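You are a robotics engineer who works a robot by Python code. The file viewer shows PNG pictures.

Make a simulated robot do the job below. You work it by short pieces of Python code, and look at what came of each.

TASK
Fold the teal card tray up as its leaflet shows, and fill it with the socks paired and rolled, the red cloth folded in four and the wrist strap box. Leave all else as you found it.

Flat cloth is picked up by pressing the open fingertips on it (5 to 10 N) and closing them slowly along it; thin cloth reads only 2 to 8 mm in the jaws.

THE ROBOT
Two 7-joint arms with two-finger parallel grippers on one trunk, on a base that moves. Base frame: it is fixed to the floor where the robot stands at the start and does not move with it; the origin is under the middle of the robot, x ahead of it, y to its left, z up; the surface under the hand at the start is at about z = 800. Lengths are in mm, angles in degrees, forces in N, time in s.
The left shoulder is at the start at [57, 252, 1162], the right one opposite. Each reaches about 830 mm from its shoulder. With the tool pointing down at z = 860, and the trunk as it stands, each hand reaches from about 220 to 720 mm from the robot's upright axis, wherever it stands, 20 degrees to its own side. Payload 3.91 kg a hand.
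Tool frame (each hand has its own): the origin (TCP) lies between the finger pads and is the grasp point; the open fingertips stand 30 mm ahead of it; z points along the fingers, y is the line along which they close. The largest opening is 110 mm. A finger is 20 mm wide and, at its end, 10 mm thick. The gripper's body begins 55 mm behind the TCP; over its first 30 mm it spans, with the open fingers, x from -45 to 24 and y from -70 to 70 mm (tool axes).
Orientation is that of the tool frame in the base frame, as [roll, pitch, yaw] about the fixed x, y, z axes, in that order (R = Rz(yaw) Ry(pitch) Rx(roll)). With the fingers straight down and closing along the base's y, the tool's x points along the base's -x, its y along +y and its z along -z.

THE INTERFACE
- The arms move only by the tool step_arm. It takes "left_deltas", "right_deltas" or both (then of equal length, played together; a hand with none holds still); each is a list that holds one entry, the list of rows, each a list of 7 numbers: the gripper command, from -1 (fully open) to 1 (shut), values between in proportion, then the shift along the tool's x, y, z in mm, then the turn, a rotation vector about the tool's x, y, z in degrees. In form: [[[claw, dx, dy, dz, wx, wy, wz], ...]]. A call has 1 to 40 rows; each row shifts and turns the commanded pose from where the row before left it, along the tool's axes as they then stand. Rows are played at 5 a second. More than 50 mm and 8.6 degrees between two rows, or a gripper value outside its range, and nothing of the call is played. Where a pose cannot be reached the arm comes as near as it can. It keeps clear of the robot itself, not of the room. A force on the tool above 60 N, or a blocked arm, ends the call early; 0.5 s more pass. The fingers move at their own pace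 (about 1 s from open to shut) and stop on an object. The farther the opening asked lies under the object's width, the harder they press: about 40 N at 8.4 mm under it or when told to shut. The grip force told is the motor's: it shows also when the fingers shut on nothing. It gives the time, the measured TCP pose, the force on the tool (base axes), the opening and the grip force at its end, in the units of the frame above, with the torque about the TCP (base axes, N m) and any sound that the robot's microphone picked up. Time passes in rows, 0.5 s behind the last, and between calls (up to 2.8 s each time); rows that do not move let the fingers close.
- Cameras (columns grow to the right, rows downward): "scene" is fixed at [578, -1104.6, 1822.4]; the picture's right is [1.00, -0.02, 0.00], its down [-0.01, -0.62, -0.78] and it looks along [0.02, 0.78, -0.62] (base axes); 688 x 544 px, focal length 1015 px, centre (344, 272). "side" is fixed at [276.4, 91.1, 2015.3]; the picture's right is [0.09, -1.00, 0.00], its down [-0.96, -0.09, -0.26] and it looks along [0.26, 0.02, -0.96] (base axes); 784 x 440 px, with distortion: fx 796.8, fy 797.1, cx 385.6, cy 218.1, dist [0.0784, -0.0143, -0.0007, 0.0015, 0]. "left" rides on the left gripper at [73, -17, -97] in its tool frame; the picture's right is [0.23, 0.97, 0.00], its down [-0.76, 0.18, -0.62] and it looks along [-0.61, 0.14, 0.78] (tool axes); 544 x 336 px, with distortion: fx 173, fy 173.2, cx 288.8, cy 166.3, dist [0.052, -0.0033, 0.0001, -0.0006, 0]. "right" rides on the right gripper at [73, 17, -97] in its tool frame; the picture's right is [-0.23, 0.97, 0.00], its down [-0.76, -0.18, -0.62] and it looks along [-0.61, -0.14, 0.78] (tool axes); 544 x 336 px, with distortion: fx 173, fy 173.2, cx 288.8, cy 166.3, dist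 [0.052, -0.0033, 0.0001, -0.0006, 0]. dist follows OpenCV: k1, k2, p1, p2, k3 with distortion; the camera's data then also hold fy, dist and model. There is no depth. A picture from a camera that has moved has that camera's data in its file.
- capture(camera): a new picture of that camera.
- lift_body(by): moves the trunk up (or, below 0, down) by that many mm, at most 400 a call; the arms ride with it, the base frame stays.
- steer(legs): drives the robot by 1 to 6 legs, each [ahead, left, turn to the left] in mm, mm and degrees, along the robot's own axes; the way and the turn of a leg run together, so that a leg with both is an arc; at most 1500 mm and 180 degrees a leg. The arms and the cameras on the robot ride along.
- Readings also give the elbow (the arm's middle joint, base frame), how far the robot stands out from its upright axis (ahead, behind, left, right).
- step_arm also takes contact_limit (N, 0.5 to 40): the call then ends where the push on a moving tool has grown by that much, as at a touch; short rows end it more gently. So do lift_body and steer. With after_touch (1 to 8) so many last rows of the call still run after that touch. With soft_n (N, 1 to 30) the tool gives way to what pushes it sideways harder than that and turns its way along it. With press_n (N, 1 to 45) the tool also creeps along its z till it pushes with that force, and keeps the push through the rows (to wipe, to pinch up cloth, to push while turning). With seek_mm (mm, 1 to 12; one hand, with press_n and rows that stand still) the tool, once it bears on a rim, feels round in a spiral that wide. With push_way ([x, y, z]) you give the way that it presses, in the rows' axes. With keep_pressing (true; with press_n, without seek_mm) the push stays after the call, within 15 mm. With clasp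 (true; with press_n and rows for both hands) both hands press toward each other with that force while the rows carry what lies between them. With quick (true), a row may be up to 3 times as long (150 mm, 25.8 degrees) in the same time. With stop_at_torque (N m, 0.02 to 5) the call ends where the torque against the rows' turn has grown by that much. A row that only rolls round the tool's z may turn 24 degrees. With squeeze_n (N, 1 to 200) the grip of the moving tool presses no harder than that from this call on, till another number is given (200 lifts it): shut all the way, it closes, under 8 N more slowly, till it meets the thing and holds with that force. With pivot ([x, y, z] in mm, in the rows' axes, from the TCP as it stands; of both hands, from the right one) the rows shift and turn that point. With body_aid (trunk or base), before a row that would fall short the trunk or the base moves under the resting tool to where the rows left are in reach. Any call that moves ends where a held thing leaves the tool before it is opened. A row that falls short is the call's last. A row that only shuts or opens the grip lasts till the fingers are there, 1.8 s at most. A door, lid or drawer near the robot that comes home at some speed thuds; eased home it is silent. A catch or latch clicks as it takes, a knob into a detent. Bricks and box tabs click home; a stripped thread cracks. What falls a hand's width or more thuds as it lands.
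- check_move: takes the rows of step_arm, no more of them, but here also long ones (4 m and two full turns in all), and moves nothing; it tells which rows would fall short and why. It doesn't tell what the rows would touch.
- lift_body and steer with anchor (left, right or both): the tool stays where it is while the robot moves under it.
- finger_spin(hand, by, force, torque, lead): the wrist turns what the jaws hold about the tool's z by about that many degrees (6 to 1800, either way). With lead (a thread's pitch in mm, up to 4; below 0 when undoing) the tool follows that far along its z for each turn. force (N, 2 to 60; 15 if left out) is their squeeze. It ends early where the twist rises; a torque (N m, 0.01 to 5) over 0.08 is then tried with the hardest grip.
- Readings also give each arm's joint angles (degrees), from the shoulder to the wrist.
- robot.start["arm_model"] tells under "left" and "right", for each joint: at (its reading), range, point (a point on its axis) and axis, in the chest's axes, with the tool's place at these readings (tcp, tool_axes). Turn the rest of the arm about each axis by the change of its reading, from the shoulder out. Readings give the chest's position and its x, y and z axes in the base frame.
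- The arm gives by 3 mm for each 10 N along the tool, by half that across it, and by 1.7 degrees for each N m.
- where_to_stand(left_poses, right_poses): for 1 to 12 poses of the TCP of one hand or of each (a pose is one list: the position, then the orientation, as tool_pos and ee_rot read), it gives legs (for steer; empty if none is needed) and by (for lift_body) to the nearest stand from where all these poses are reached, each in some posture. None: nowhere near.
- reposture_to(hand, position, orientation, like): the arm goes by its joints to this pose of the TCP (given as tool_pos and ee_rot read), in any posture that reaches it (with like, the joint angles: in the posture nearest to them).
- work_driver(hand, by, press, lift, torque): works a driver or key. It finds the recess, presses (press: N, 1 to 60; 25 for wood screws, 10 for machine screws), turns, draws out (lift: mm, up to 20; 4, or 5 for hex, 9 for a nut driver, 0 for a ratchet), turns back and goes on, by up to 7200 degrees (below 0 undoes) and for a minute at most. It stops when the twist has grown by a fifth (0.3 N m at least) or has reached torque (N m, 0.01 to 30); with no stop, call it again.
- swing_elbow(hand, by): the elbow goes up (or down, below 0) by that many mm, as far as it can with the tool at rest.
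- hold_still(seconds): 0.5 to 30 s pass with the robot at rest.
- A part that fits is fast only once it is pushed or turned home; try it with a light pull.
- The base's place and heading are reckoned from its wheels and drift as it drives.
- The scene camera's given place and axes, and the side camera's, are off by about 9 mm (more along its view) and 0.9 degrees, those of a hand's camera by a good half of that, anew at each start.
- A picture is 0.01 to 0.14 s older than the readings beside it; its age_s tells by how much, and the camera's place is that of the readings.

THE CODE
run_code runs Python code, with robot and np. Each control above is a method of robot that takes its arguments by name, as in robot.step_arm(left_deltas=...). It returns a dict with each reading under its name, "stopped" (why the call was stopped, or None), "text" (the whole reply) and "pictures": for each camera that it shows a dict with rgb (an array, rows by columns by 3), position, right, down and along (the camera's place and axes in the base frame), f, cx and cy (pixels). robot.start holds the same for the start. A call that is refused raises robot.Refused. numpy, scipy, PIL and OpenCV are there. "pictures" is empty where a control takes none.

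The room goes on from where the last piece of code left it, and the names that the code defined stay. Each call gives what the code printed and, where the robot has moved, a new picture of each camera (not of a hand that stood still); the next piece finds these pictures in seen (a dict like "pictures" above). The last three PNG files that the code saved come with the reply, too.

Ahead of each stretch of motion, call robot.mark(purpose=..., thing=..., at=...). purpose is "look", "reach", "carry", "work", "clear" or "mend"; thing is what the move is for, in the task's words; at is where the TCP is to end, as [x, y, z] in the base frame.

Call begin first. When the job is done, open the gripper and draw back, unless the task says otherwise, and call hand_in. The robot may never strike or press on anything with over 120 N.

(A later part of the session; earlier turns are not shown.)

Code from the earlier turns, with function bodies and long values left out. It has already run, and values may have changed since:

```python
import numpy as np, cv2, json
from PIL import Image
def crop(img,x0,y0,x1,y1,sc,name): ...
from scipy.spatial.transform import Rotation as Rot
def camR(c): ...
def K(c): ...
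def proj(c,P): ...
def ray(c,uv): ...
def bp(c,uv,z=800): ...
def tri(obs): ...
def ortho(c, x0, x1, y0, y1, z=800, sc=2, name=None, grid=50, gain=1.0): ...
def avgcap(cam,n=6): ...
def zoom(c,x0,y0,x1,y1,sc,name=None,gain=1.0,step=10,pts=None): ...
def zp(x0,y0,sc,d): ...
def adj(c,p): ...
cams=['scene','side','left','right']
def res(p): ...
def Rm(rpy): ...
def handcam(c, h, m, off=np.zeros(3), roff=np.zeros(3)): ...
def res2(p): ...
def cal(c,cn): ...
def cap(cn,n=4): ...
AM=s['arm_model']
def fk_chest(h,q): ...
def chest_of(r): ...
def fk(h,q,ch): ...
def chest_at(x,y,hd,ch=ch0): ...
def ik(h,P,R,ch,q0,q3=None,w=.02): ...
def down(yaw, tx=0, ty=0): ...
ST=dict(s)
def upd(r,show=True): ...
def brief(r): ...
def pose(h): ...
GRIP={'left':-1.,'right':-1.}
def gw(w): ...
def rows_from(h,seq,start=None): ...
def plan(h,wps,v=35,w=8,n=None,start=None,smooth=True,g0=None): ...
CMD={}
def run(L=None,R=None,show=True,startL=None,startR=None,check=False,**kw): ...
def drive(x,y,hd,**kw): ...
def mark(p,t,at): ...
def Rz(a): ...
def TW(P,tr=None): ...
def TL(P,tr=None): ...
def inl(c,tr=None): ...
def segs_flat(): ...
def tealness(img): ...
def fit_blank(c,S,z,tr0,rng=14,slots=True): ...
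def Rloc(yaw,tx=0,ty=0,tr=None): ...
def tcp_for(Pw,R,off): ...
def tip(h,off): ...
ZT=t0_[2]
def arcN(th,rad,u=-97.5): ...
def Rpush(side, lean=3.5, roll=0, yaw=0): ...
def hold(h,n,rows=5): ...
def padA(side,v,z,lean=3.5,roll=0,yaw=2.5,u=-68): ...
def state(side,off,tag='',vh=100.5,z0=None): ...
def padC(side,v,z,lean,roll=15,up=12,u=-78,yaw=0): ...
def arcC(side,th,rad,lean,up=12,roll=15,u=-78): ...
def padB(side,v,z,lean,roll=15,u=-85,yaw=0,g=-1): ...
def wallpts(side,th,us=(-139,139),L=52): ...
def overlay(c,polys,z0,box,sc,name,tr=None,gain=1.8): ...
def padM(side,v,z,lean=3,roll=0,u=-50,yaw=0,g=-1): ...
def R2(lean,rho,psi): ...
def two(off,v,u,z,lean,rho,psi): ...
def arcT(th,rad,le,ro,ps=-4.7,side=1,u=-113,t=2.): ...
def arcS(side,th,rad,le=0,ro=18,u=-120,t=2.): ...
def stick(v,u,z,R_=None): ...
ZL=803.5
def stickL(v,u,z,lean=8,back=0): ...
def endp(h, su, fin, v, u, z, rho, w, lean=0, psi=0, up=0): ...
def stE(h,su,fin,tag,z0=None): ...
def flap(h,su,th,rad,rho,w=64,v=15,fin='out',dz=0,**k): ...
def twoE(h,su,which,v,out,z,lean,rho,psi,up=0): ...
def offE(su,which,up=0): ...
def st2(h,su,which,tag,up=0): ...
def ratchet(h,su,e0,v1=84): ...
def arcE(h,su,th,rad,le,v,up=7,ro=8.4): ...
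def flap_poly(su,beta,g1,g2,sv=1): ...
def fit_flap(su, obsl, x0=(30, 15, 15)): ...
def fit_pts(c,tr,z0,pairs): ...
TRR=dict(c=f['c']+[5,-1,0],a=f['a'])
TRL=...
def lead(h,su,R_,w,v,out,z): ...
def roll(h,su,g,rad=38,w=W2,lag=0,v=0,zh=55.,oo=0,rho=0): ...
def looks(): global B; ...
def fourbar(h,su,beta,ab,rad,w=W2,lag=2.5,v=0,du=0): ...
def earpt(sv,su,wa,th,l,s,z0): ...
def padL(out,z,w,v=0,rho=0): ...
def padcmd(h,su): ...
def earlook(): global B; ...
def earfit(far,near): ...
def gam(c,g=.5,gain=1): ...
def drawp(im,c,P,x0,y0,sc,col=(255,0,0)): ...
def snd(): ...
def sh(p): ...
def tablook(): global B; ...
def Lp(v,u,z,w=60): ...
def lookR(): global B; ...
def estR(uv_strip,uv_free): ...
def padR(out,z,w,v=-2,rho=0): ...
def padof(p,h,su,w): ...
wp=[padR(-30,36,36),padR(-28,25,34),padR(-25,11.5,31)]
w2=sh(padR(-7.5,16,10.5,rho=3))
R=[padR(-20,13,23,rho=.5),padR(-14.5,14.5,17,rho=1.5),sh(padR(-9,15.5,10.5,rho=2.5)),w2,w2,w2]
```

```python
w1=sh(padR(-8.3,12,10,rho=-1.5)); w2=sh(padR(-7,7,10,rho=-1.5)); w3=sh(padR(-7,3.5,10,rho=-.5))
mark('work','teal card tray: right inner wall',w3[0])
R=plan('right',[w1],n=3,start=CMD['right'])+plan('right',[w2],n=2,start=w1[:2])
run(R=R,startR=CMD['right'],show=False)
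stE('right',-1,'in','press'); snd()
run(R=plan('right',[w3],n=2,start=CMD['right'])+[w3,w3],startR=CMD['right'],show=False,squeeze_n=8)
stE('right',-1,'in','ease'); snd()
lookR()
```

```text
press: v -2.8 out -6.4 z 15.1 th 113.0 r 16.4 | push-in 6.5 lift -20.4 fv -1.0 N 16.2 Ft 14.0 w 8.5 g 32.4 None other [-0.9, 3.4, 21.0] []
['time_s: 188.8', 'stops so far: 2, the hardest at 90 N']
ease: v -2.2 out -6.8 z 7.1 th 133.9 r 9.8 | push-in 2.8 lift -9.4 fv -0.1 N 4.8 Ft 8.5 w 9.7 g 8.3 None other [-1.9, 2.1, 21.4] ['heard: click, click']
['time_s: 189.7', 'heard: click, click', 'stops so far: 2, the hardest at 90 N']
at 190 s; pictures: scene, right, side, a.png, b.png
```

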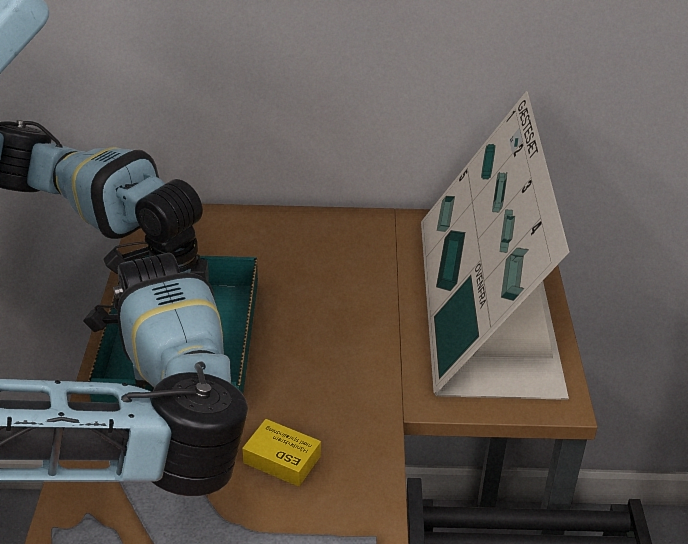

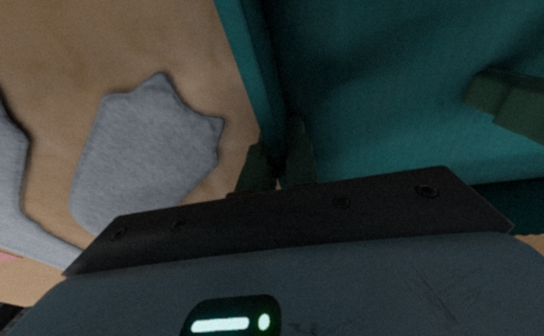

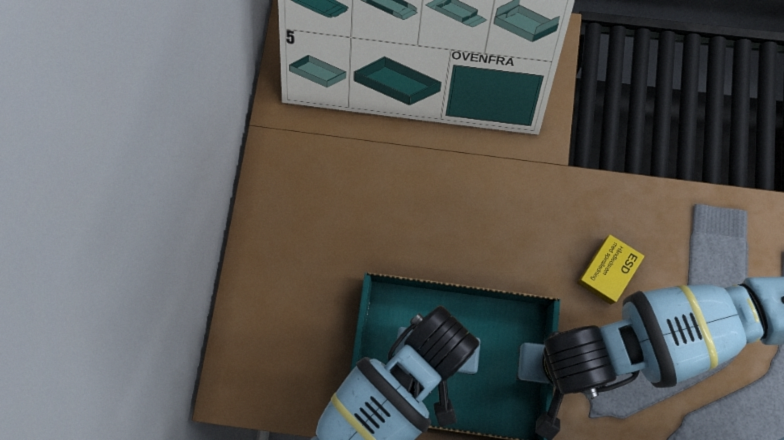

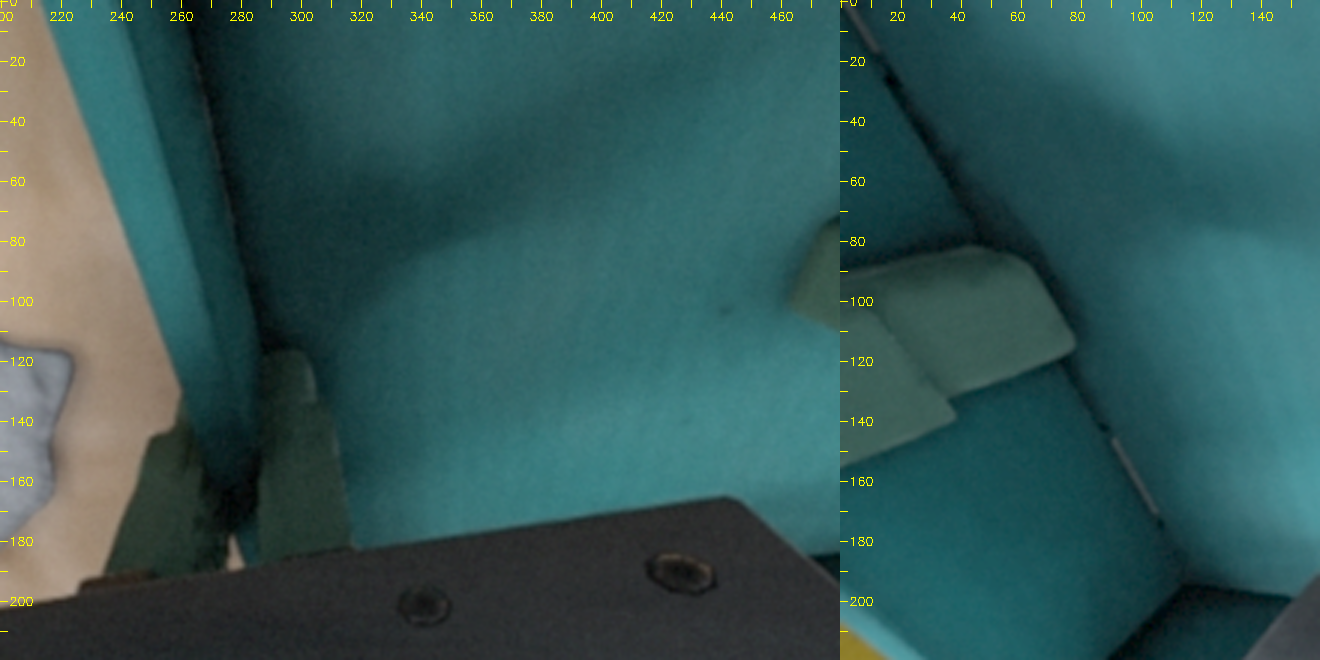

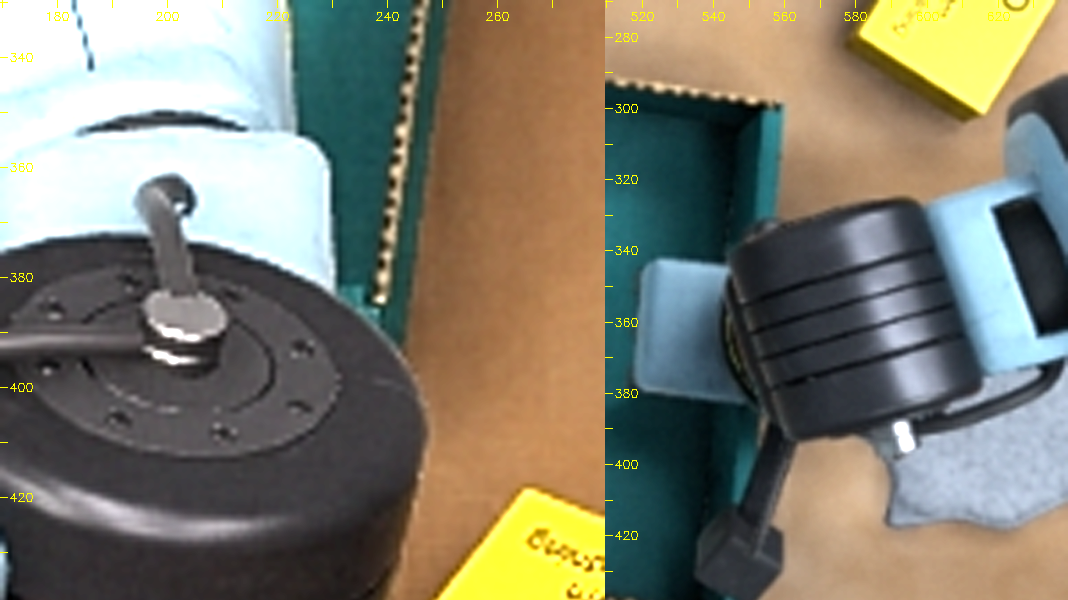

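```python
o1=padR(-16,7.5,28); pl,Rl=pose('left')
mark('clear','teal card tray',[345,-500,1060])
R=[(o1[0],o1[1],gw(20)),o1]+plan('right',[padR(-21,72,40),([360,-300,1000],down(0),gw(55)),([345,-500,1060],down(0),gw(60))],n=14,start=o1[:2],g0=o1[2])
L=[(pl,Rl,GRIP['left'])]*2+plan('left',[(pl+[0,0,30],None,None),(pl+[-5,-40,125],None,None),([340,-170,1010],down(0),gw(60))],n=14)
print(run(L=L,R=R,startR=CMD['right'],check=True)[:400])
run(L=L,R=R,startR=CMD['right'],show=True,squeeze_n=200); snd()
B={k:cap(k,6) for k in cams}
zoom(gam(B['right'],.8,1.3),0,0,544,336,2.4,'a.png',1,step=20)
ortho(B['right'],150,750,-900,-130,ZT+2,1.6,'b.png',50,1.4)
ortho(B['side'],220,750,-520,200,802,1.7,'c.png',50,1.4)
```

```text
right hand would fall short: row 12, 13, 14, 15, 16 (row 12: joint 4 at its end (1 is at the shoulder); short by 27.0 mm and 0.0 degrees; the last pose is in reach with the trunk moved by -100.0 mm; with body_aid the robot looks for a place from which the rows are in reach)
t 193.6 stopped: None
  l [364.1, -84.7, 976.9] [-179.6, -0.2, 178.0] F [0.3, 0.5, -0.4] T [-0.07, 0.04, -0.01] w 59.6 0.0 el [220.1, 183.9, 1116.8]
  r [359.3, -346.1, 1013.5] [-179.9, -0.4, -179.8] F [-0.2, -0.7, -0.2] T [0.1, -0.02, 0.0] w 56.6 0.1 el [442.9, -641.1, 1168.1]
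  extra {'right hand out of reach, approached as far as the arm can': 'row 12 (row 12: joint 4 at its end (1 is at the shoulder); short by 27.0 mm and 0.0 degrees)', "left joints allow a turn about the tool's z of": [230.0, -110.0], "right joints allow a turn about the tool's z of": [240.0, -100.0], 'stops so far': '2, the hardest at 90 N'}
['time_s: 193.6', 'right hand out of reach, approached as far as the arm can: row 12 (row 12: joint 4 at its end (1 is at the shoulder); short by 27.0 mm and 0.0 degrees)', 'stops so far: 2, the hardest at 90 N']
at 194 s; pictures: scene, right, left, side, a.png, b.png, c.png
```

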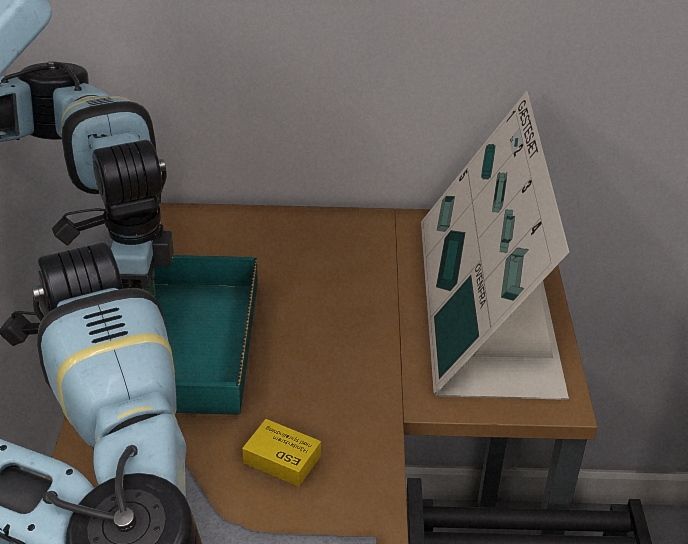

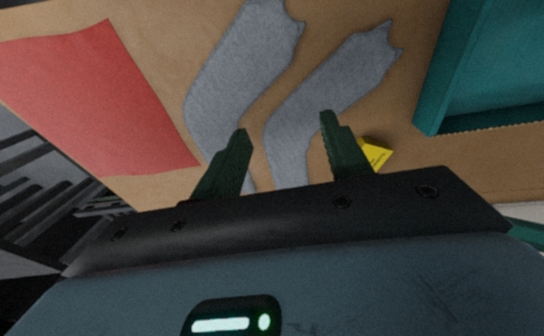

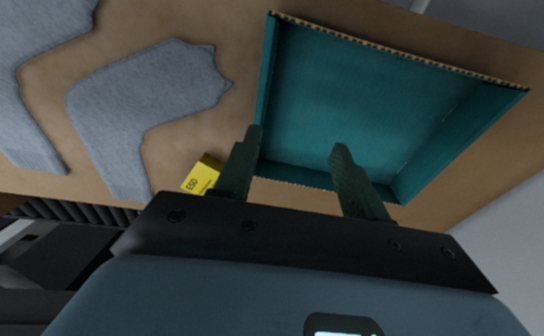

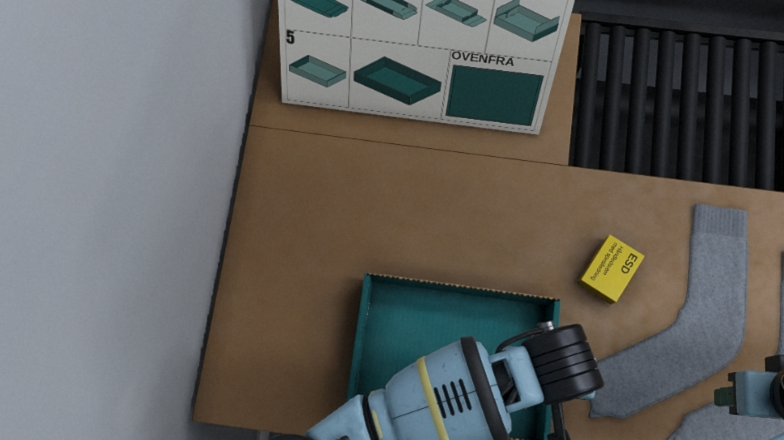

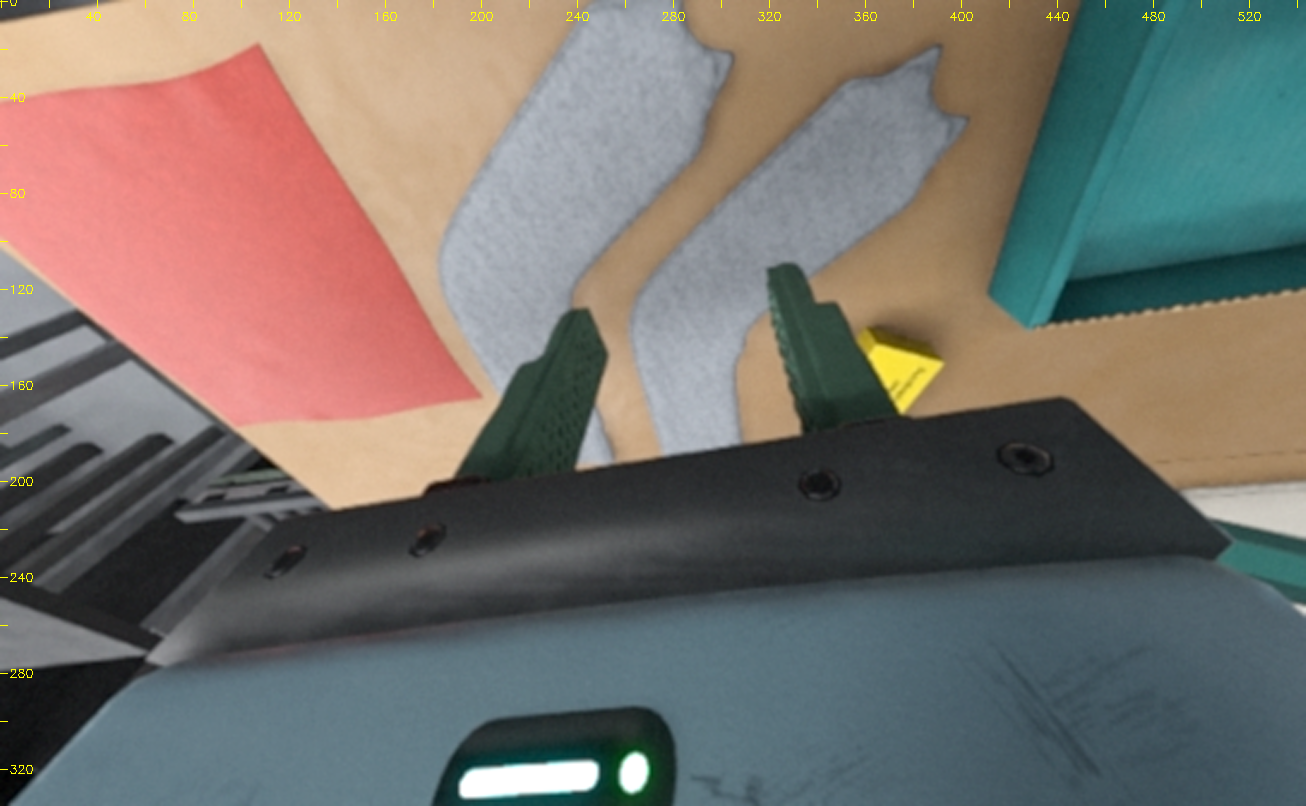

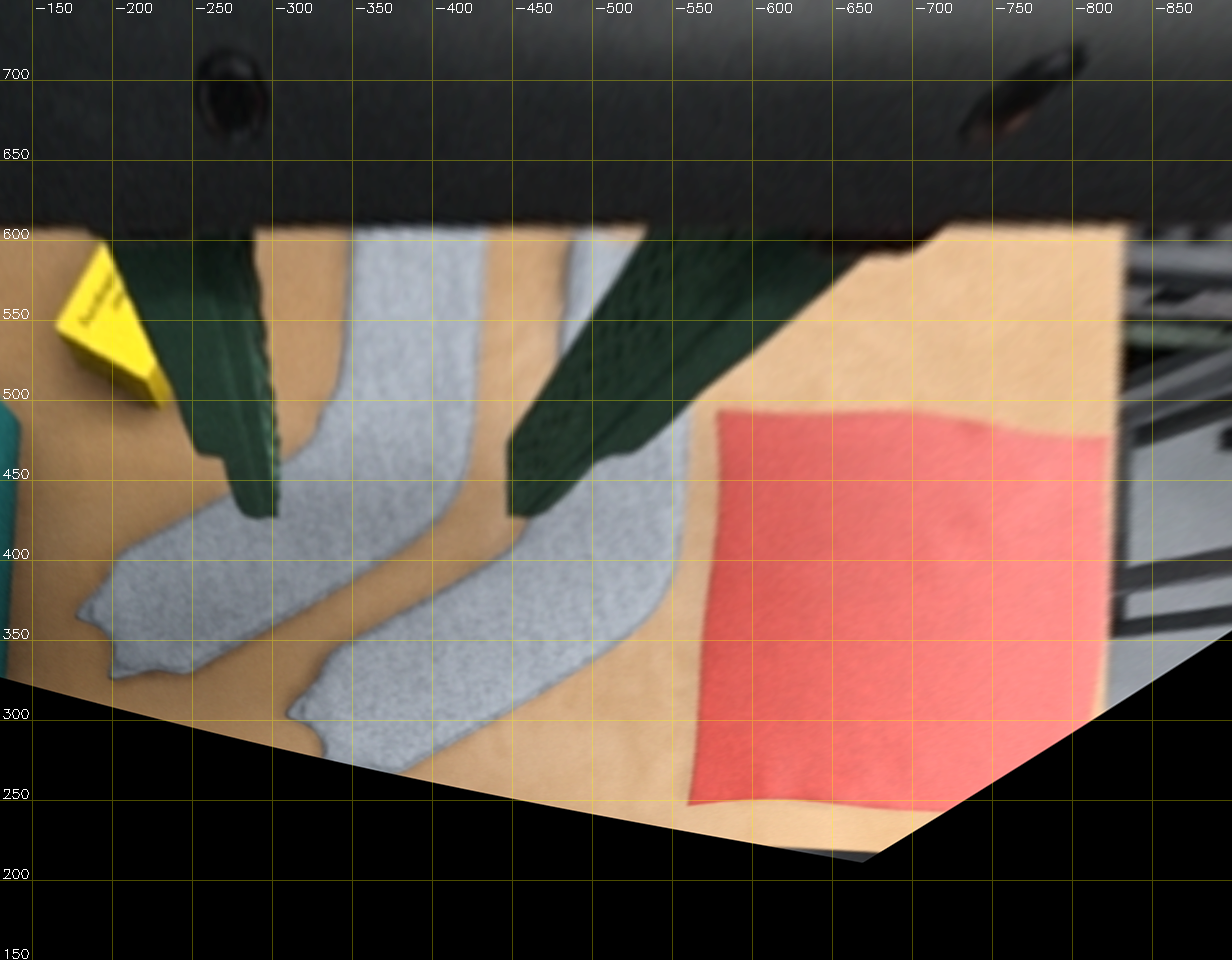

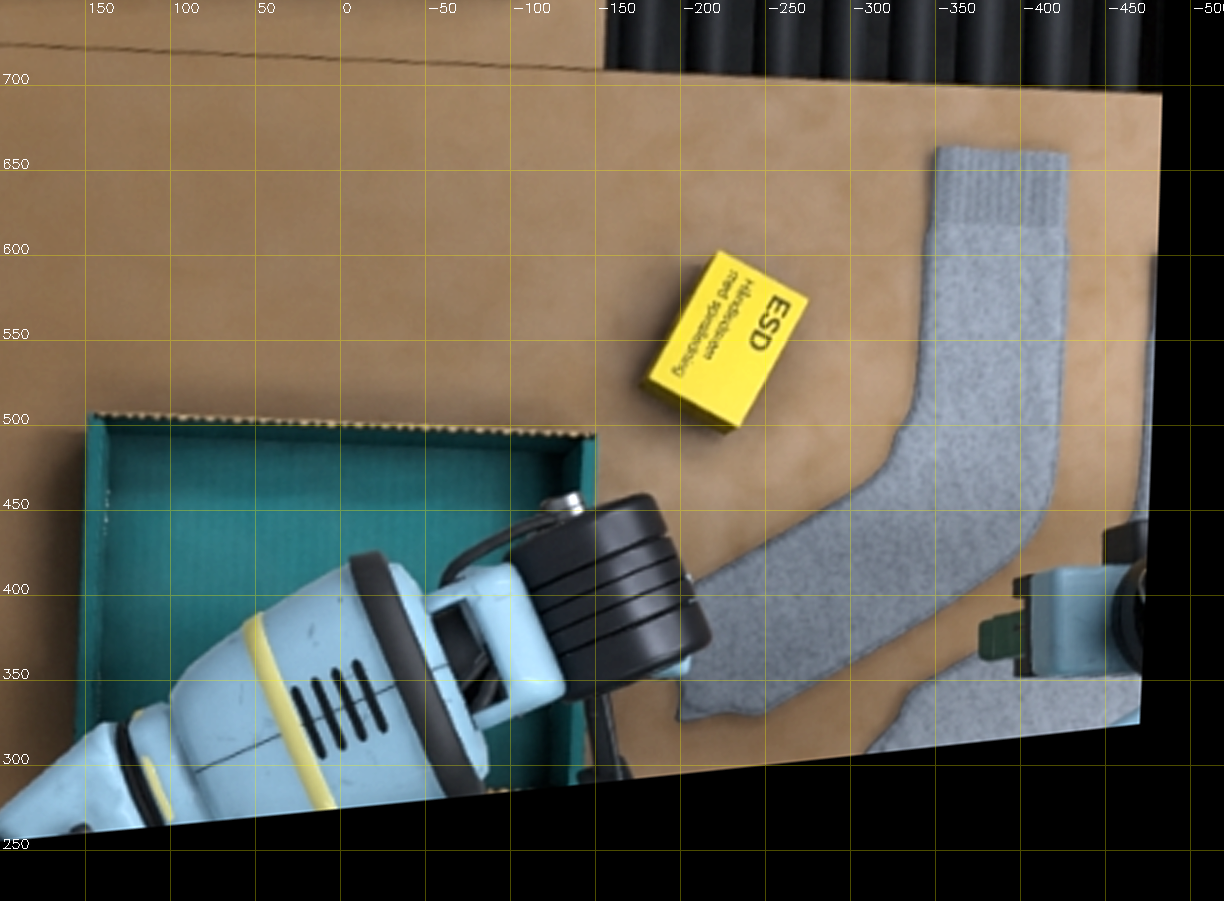

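```python
ortho(B['left'],220,720,-620,-120,ZL+2,2,'a.png',50,1.5)
print(ST['stands out'],ST['chest position'],ST['trunk travel left (down, up)'],ST['robot x, y, heading'])
```

```text
[460.0, 280.0, 400.0, 580.0] [36.0, -257.9, 1173.0] [-426.0, 89.0] [2.5, -275.9, 22.3]
at 194 s; pictures: a.png
```

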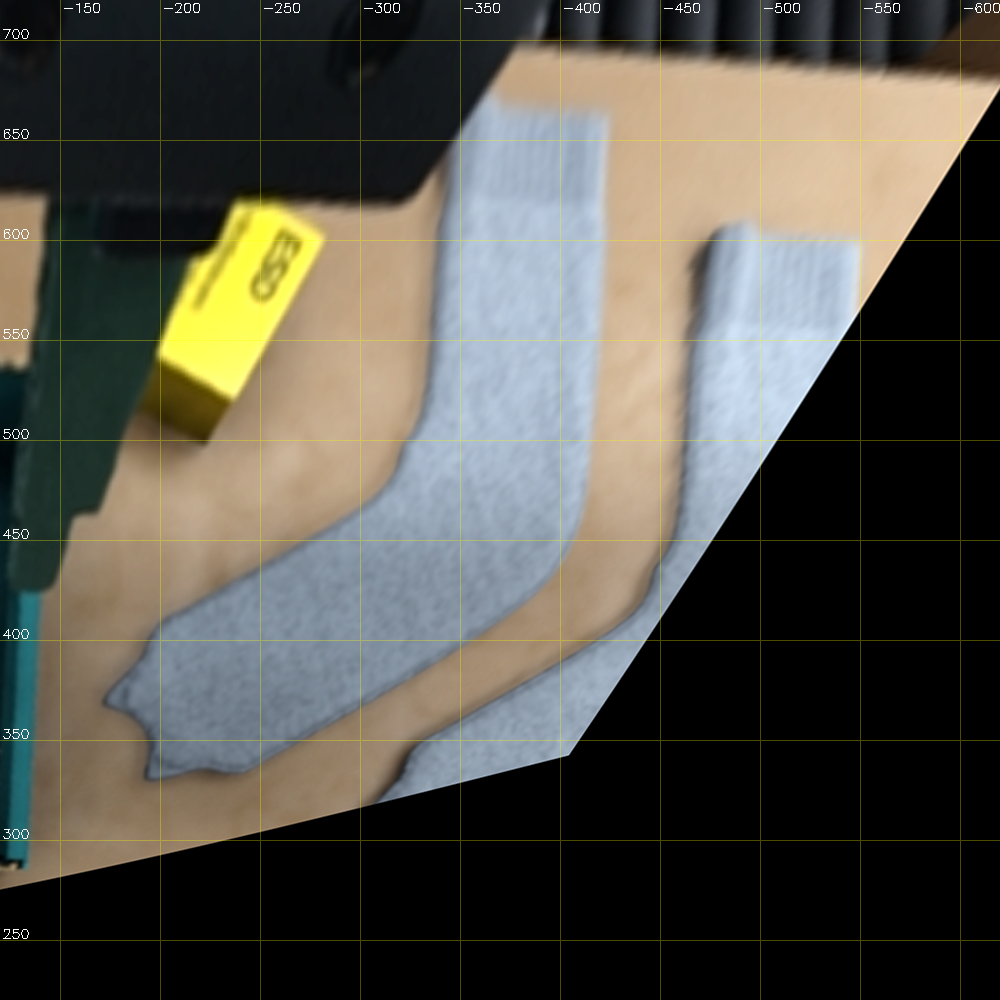

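```python
def Rroll(psi,tau,flip=0):
    # psi: rolling direction (deg, base), tau>0: hand's top leans toward the rolling direction
    ax=np.array([-np.sin(np.radians(psi)),np.cos(np.radians(psi)),0])
    return Rot.from_rotvec(np.radians(tau)*ax).as_matrix()@down(psi+90-180*flip)
def margin(h,q):
    lo,hi=np.array(AM[h]['range']).T; return np.minimum(q-lo,hi-q)
import time
def track(h,ch,poses,q0):
    q=np.array(q0,float); worst=0; mm=[]; qs=[]
    for P,R_ in poses:
        q,e,el=ik(h,P,R_,ch,q); worst=max(worst,e); qs.append(q); mm.append(margin(h,q).min())
        if e>8: return e,None,None
    return worst,min(mm),np.array(qs)
def strokeposes(c,psi,flip,t0=-45,t1=60):
    out=[]
    for tau in [0,-25,t0,-25,0,25,45,t1]:
        R_=Rroll(psi,tau,flip); out.append((np.array([c[0],c[1],815.])-R_[:,2]*20,R_))
    return out
stn=[((310,-355),-60),((385,-480),-40),((420,-510),-2),((560,-518),-2)]
t0=time.time(); res=[]
q00={'left':np.array(ST['left_joint angles']),'right':np.array(ST['right_joint angles'])}
for h,bases in(('right',[(2.5,-276,22),(-60,-276,0),(-60,-400,0),(-60,-400,20),(-60,-500,20),(-60,-550,40),(-120,-450,10),(-60,-650,30)]),('left',[(-60,-400,0),(-60,-500,0),(-60,-600,0),(-60,-400,-25),(-60,-500,-25),(-60,-300,-35),(-60,-650,-15)])):
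  for b in bases:
    ch=chest_at(*b)
    for flip in(0,1):
        row=[]
        for c_,psi in stn:
            q,_,_=ik(h,np.array([c_[0],c_[1],835.]),Rroll(psi,0,flip),ch,q00[h]+np.array([0,0,0,0,0,0,-(psi+90-180*flip)+b[2]-22]))
            e,m,qs=track(h,ch,strokeposes(c_,psi,flip),q)
            row.append('ok%2d'%m if m is not None else ' -- ')
        print(h,b,flip,row)
print(time.time()-t0)
```

```text
right (2.5, -276, 22) 0 ['ok 0', ' -- ', ' -- ', ' -- ']
right (2.5, -276, 22) 1 ['ok 0', ' -- ', ' -- ', ' -- ']
right (-60, -276, 0) 0 ['ok 0', ' -- ', ' -- ', ' -- ']
right (-60, -276, 0) 1 ['ok 0', 'ok 7', ' -- ', ' -- ']
right (-60, -400, 0) 0 ['ok 1', ' -- ', ' -- ', ' -- ']
right (-60, -400, 0) 1 ['ok 1', 'ok 6', ' -- ', ' -- ']
right (-60, -400, 20) 0 ['ok 0', ' -- ', ' -- ', ' -- ']
right (-60, -400, 20) 1 ['ok 0', 'ok 0', 'ok 0', ' -- ']
right (-60, -500, 20) 0 ['ok 0', ' -- ', ' -- ', ' -- ']
right (-60, -500, 20) 1 ['ok 0', 'ok 1', 'ok 0', ' -- ']
right (-60, -550, 40) 0 ['ok 0', 'ok 0', ' -- ', ' -- ']
right (-60, -550, 40) 1 ['ok 0', 'ok 0', 'ok 4', ' -- ']
right (-120, -450, 10) 0 ['ok 5', ' -- ', ' -- ', ' -- ']
right (-120, -450, 10) 1 ['ok 5', 'ok10', ' -- ', ' -- ']
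right (-60, -650, 30) 0 [' -- ', 'ok 0', ' -- ', ' -- ']
right (-60, -650, 30) 1 [' -- ', 'ok 5', 'ok 3', ' -- ']
left (-60, -400, 0) 0 ['ok 0', ' -- ', ' -- ', ' -- ']
left (-60, -400, 0) 1 [' -- ', ' -- ', ' -- ', ' -- ']
left (-60, -500, 0) 0 ['ok 0', ' -- ', ' -- ', ' -- ']
left (-60, -500, 0) 1 [' -- ', ' -- ', ' -- ', ' -- ']
left (-60, -600, 0) 0 ['ok 0', 'ok 0', ' -- ', ' -- ']
left (-60, -600, 0) 1 [' -- ', ' -- ', ' -- ', ' -- ']
left (-60, -400, -25) 0 [' -- ', ' -- ', ' -- ', ' -- ']
left (-60, -400, -25) 1 [' -- ', 'ok 0', 'ok 0', ' -- ']
left (-60, -500, -25) 0 [' -- ', ' -- ', ' -- ', ' -- ']
left (-60, -500, -25) 1 [' -- ', 'ok 0', 'ok 2', ' -- ']
left (-60, -300, -35) 0 [' -- ', ' -- ', ' -- ', ' -- ']
left (-60, -300, -35) 1 [' -- ', ' -- ', ' -- ', ' -- ']
left (-60, -650, -15) 0 ['ok 7', 'ok 0', ' -- ', ' -- ']
left (-60, -650, -15) 1 [' -- ', ' -- ', 'ok 0', ' -- ']
18.80072283744812
at 194 s; pictures: none, as the robot has not moved
```

```python
GL=np.array([371,-224.]); GR=np.array([629,-389.]); YL,YR=30,-92
def at(xy,z): return np.array([xy[0],xy[1],z],float)
L=plan('left',[(at(GL+[0,12],ZL+125),down(YL*.8),gw(48)),(at(GL,ZL+30+22),down(YL),gw(46))],n=12)
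R=plan('right',[(at(GR+[-50,0],ZT+110),down(YR*.85),gw(48)),(at(GR,ZT+30+22),down(YR),gw(46))],n=12)
t=run(L=L,R=R,check=True); print(t[:400])
if t.startswith('every row'):
    mark('reach','socks',at(GR,ZT+32))
    run(L=L,R=R)
    B={k:cap(k,5) for k in cams}
    a=ortho(B['left'],280,460,-330,-140,ZL+3,3.6,None,20,1.6); b=ortho(B['right'],540,720,-490,-300,ZT+3,3.6,None,20,1.6)
    Image.fromarray(np.hstack([a,b])).save('a.png')
```

```text
every row is in reach
t 196.6 stopped: None
  l [372.0, -224.1, 855.8] [179.9, -0.1, -149.9] F [0.3, 0.8, -0.2] T [-0.12, 0.04, 0.0] w 47.6 0.1 el [259.9, 63.1, 1046.0]
  r [627.8, -389.4, 851.5] [179.8, -0.1, 88.0] F [-0.4, -0.1, 0.0] T [0.0, -0.05, 0.01] w 47.6 0.0 el [443.2, -629.0, 1104.2]
  extra {"left joints allow a turn about the tool's z of": [280.0, -80.0], "right joints allow a turn about the tool's z of": [200.0, -140.0], 'stops so far': '2, the hardest at 90 N'}
at 197 s; pictures: scene, right, left, side, a.png
```

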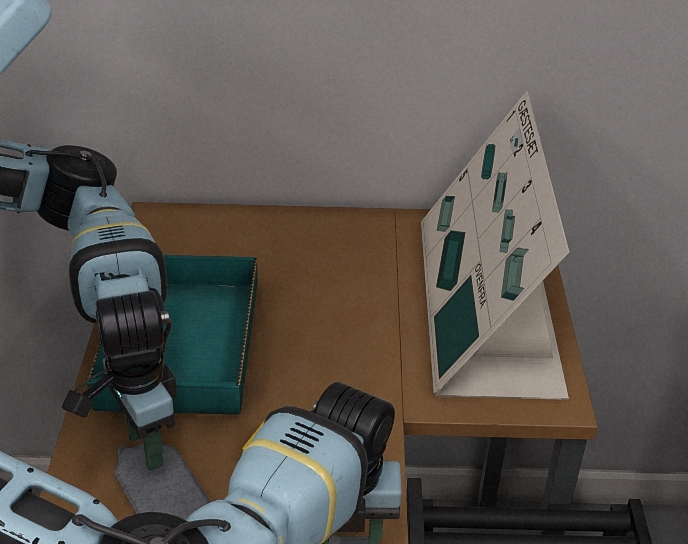

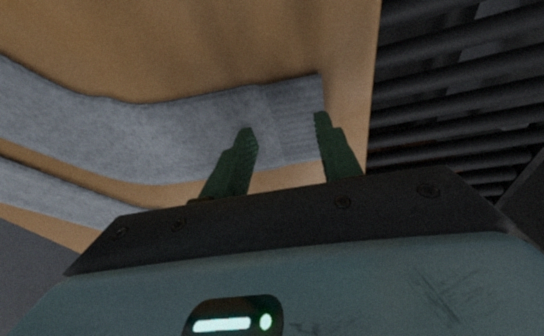

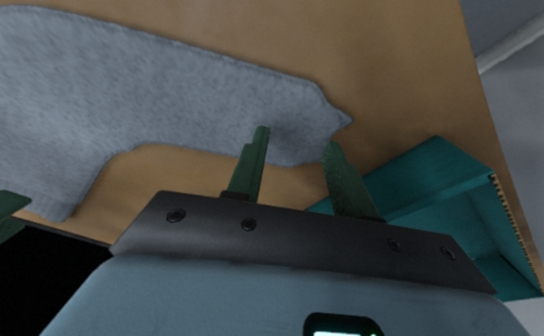

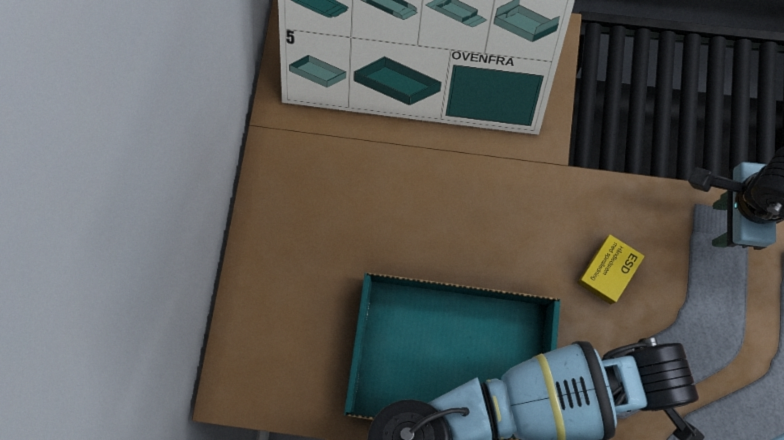

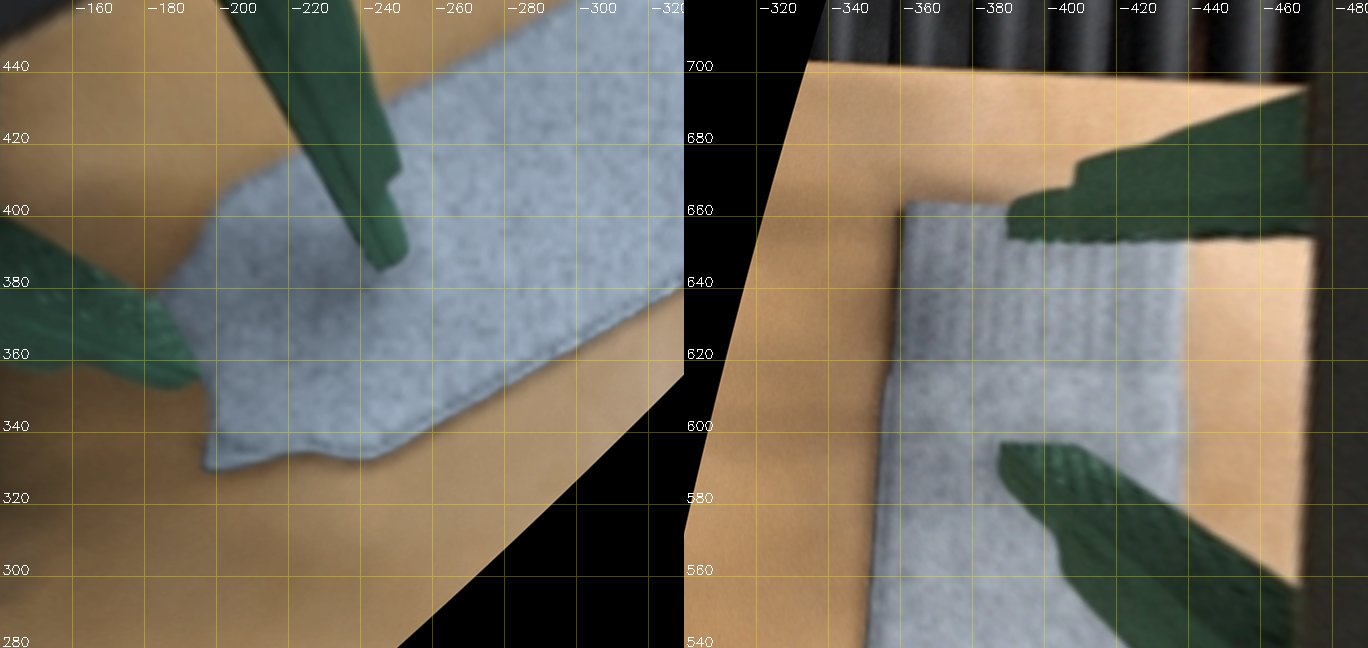

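```python
GL=np.array([372.5,-227.]); GR=np.array([627,-397.])
mark('reach','socks',at(GR,ZT+32))
L=plan('left',[(at(GL,ZL+30+6),down(YL),gw(46))],n=2,start=CMD['left']); R=plan('right',[(at(GR,ZT+30+6),down(YR),gw(46))],n=2,start=CMD['right'])
run(L=L,R=R,startL=CMD['left'],startR=CMD['right'],show=False)
def closerows(h,w0,n0=4,n=8,w1=0):
    p_,R_=CMD[h]; return [(p_,R_,gw(w0))]*n0+[(p_,R_,gw(w)) for w in np.linspace(w0,w1,n+1)[1:]]+[(p_,R_,gw(w1))]
run(L=closerows('left',46),R=closerows('right',46),startL=CMD['left'],startR=CMD['right'],press_n=7,squeeze_n=20)
B={k:cap(k,5) for k in cams}
a=zoom(gam(B['left'],.8,1.4),180,40,400,220,3,None,1); b=zoom(gam(B['right'],.8,1.4),170,30,390,210,3,None,1)
Image.fromarray(np.hstack([a,b])).save('a.png')
```

```text
t 211.0 stopped: None
  l [373.4, -227.6, 834.7] [-179.7, 0.2, -149.9] F [2.5, -0.8, 6.2] T [-0.12, -0.03, 0.0] w 3.5 20.0 el [255.9, 58.1, 1033.0]
  r [626.6, -396.3, 831.2] [179.5, -0.2, 88.0] F [-1.3, -0.1, 7.4] T [-0.04, -0.04, 0.0] w 3.9 18.9 el [440.0, -632.0, 1095.1]
  extra {'left_mean force': [0.55, 0.49, 6.76], 'right_mean force': [-0.81, -0.27, 6.82], "left joints allow a turn about the tool's z of": [280.0, -90.0], "right joints allow a turn about the tool's z of": [200.0, -140.0], 'stops so far': '2, the hardest at 90 N'}
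at 211 s; pictures: scene, right, left, side, a.png
```

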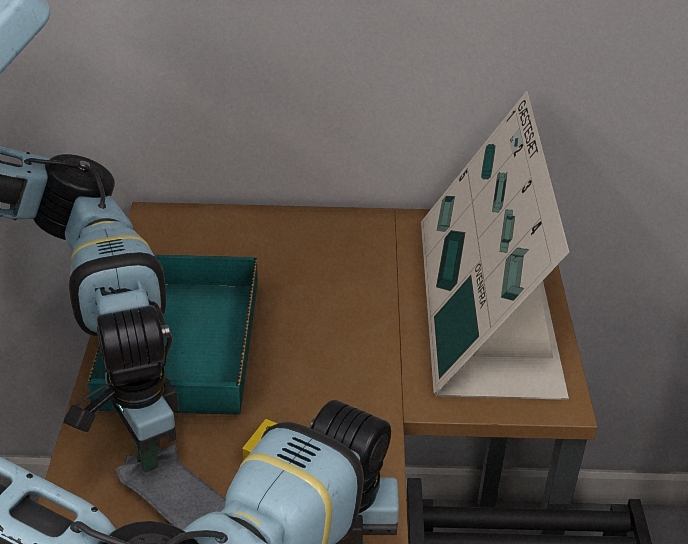

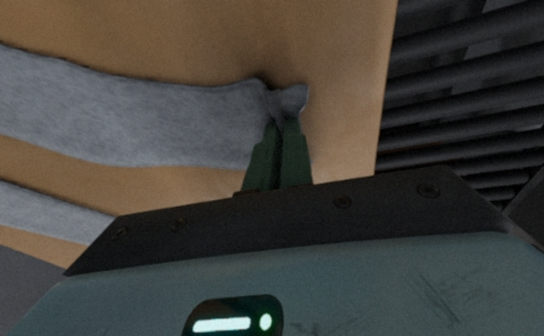

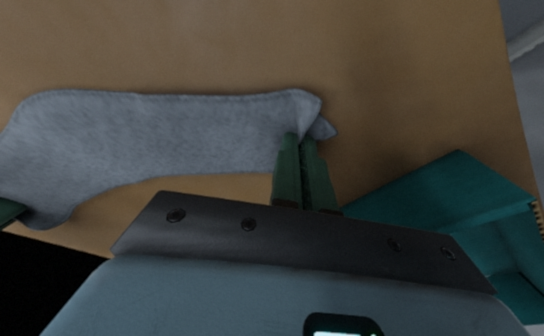

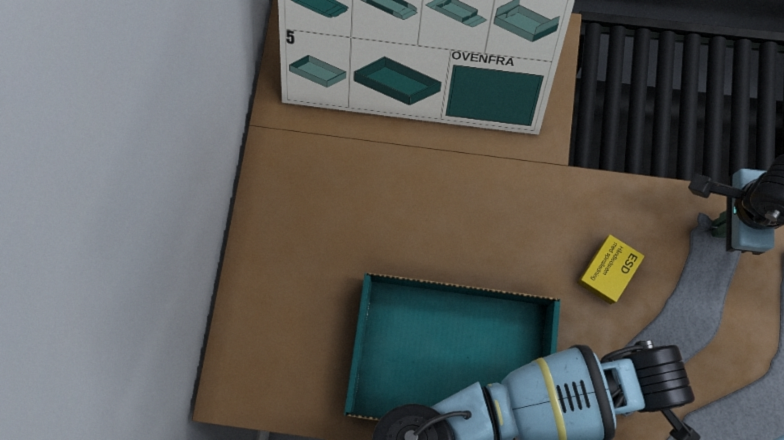

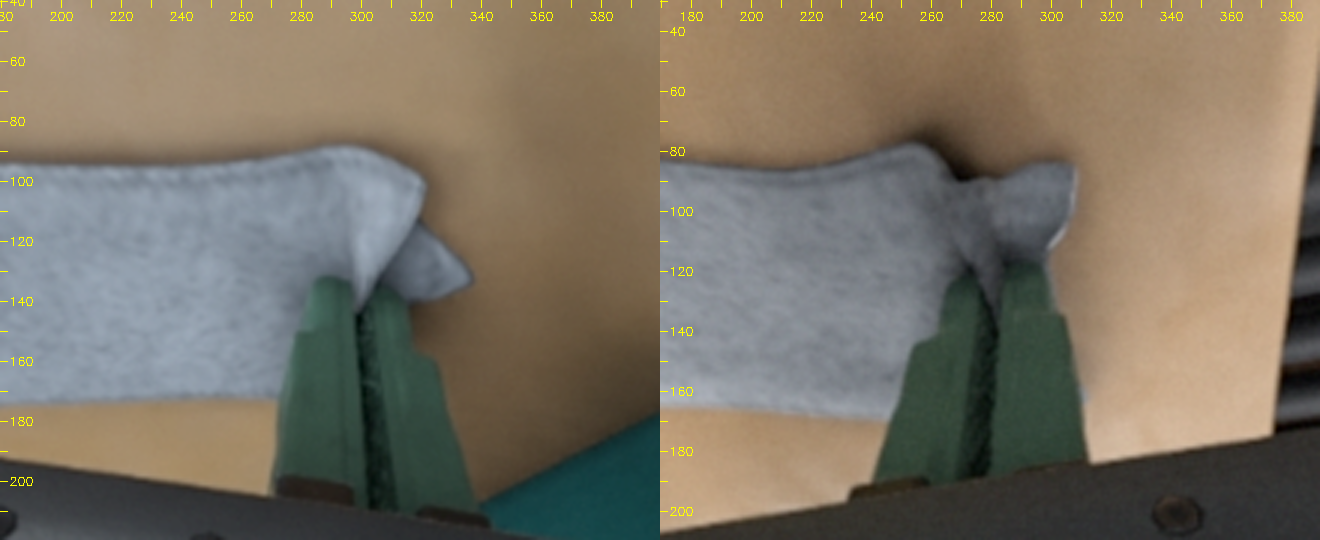

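```python
FL=np.array([321,-374.]); FR=np.array([544,-527.]); nrm=np.array([-.566,-.825])
pl,Rl=pose('left'); pr,Rr=pose('right')
def arcw(p0,pf,z0,R_,g):
    e=pf+95*nrm; return [(at(p0[:2]+(e-p0[:2])*s,z0+30+z),R_,g) for s,z in((.04,25),(.2,80),(.5,130),(.85,135),(1,125))]
L=plan('left',arcw(pl,FL,ZL,down(YL),1.0),n=13); R=plan('right',arcw(pr,FR,ZT,down(YR),1.0),n=13)
t=run(L=L,R=R,check=True); print(t[:400])
if t.startswith('every row'):
    mark('carry','socks',R[-1][0])
    run(L=L,R=R)
    B={k:cap(k,4) for k in cams}
    zoom(gam(B['left'],.8,1.4),0,0,544,240,2.4,'a.png',1,step=20); zoom(gam(B['right'],.8,1.4),0,0,544,240,2.4,'b.png',1,step=20)
```

```text
left hand would fall short: row 8, 9, 10, 11, 12, 13 (row 8: the arm would meet the robot's body; short by 19.0 mm and 0.0 degrees; no clear posture reaches the last pose from here; it does with the base -141.0 mm ahead and -141.0 to the left; with body_aid the robot looks for a place from which the rows are in reach)
at 211 s; pictures: scene, side
```

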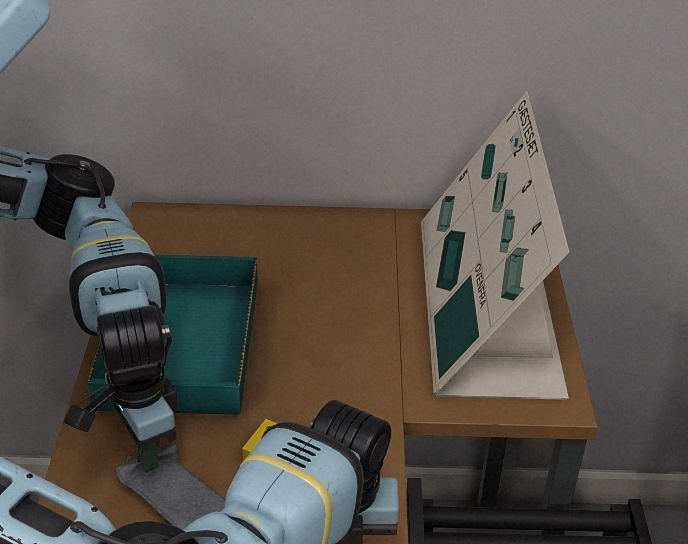

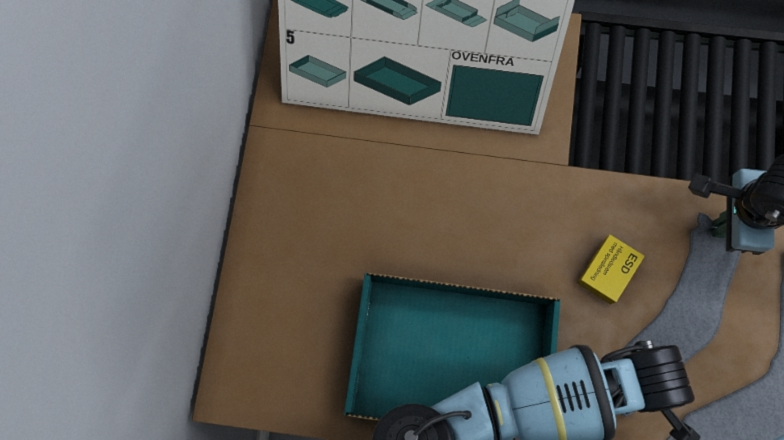

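```python
stn=[((305,-345),-60),((340,-400),-58),((370,-440),-40),((370,-440),-25)]
out=[]
for x in(-80,-130,-180):
  for y in(-400,-470,-540):
    for hd in(5,20):
        ch=chest_at(x,y,hd); row=[]
        for c_,psi in stn:
            q,_,_=ik('right',np.array([c_[0],c_[1],835.]),Rroll(psi,0,1),ch,q00['right']+np.array([0,0,0,0,0,0,-(psi-90)+hd-22]))
            e,m,qs=track('right',ch,strokeposes(c_,psi,1,-48,68),q)
            row.append(-9 if m is None else round(m))
        print(x,y,hd,row)
```

```text
-80 -400 5 [0, 1, 4, 3]
-80 -400 20 [0, 0, 0, 0]
-80 -470 5 [-9, 3, 7, 2]
-80 -470 20 [0, 0, 1, 2]
-80 -540 5 [-9, -9, 2, -9]
-80 -540 20 [-9, 2, 4, 6]
-130 -400 5 [4, 6, 7, -9]
-130 -400 20 [0, 0, 3, 6]
-130 -470 5 [-9, 2, 9, -9]
-130 -470 20 [2, 3, 5, 8]
-130 -540 5 [-9, -9, -9, -9]
-130 -540 20 [-9, 5, 9, 4]
-180 -400 5 [4, 10, -9, -9]
-180 -400 20 [3, 4, 8, 0]
-180 -470 5 [-9, 0, -9, -9]
-180 -470 20 [5, 6, 11, -9]
-180 -540 5 [-9, -9, -9, -9]
-180 -540 20 [-9, 7, 9, -9]
at 211 s; pictures: none, as the robot has not moved
```

```python
BX,BY,BH=-140,-465,20
x0,y0,h0=ST['robot x, y, heading']
def pre(P,R_):  # pose to hold now so that it is (P,R_) after the drive
    Q=Rz(h0-BH); return Q@(np.array(P)-[BX,BY,0])+[x0,y0,0],Q@R_
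eL=pre(at(FL+95*nrm,ZL+30+130),down(YL)); eR=pre(at(FR+95*nrm,ZT+30+130),down(YR)); print(eL[0],eR[0])
L=plan('left',[(pl+[0,0,25],None,1.0),(*eL,1.0)],n=7); R=plan('right',[(pr+[0,0,25],None,1.0),(*eR,1.0)],n=7)
t=run(L=L,R=R,check=True); print(t[:400])
if t.startswith('every row'):
    mark('carry','socks',at(FR+95*nrm,ZT+160))
    run(L=L,R=R)
    drive(BX,BY,BH)
    B={k:cap(k,4) for k in cams}
    zoom(gam(B['left'],.8,1.4),0,0,544,240,2.4,'a.png',1,step=20); zoom(gam(B['right'],.8,1.4),0,0,544,240,2.4,'b.png',1,step=20)
```

```text
[ 408.9  -246.94  963.5 ] [ 637.86 -390.87  958.49]
every row is in reach
t 212.9 stopped: None
  l [409.8, -247.4, 959.6] [179.8, -0.3, -147.6] F [0.1, 0.7, -0.5] T [-0.11, 0.0, -0.02] w 3.5 20.0 el [281.8, 29.0, 1100.1]
  r [638.0, -391.6, 955.0] [-179.5, 0.3, 90.1] F [-0.1, -0.3, 0.0] T [0.04, -0.01, 0.0] w 3.9 17.4 el [446.9, -631.0, 1140.0]
  extra {"left joints allow a turn about the tool's z of": [270.0, -70.0], "right joints allow a turn about the tool's z of": [200.0, -130.0], 'stops so far': '2, the hardest at 90 N'}
t 215.2 stopped: None
  l [263.0, -454.6, 959.6] [179.9, -0.3, -150.2] F [0.5, 0.4, -0.5] T [-0.08, 0.06, -0.01] w 3.5 19.9 el [148.1, -173.1, 1099.9]
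  r [484.7, -610.0, 954.6] [-179.8, 0.1, 87.5] F [-0.3, -0.1, 0.3] T [0.01, -0.04, 0.01] w 3.9 17.5 el [282.4, -841.9, 1140.0]
  extra {'stops so far': '2, the hardest at 90 N'}
[-148.7, -461.9, 19.6] [-110.7, -449.1, 1173.5]
at 215 s; pictures: scene, right, left, side, a.png, b.png
```

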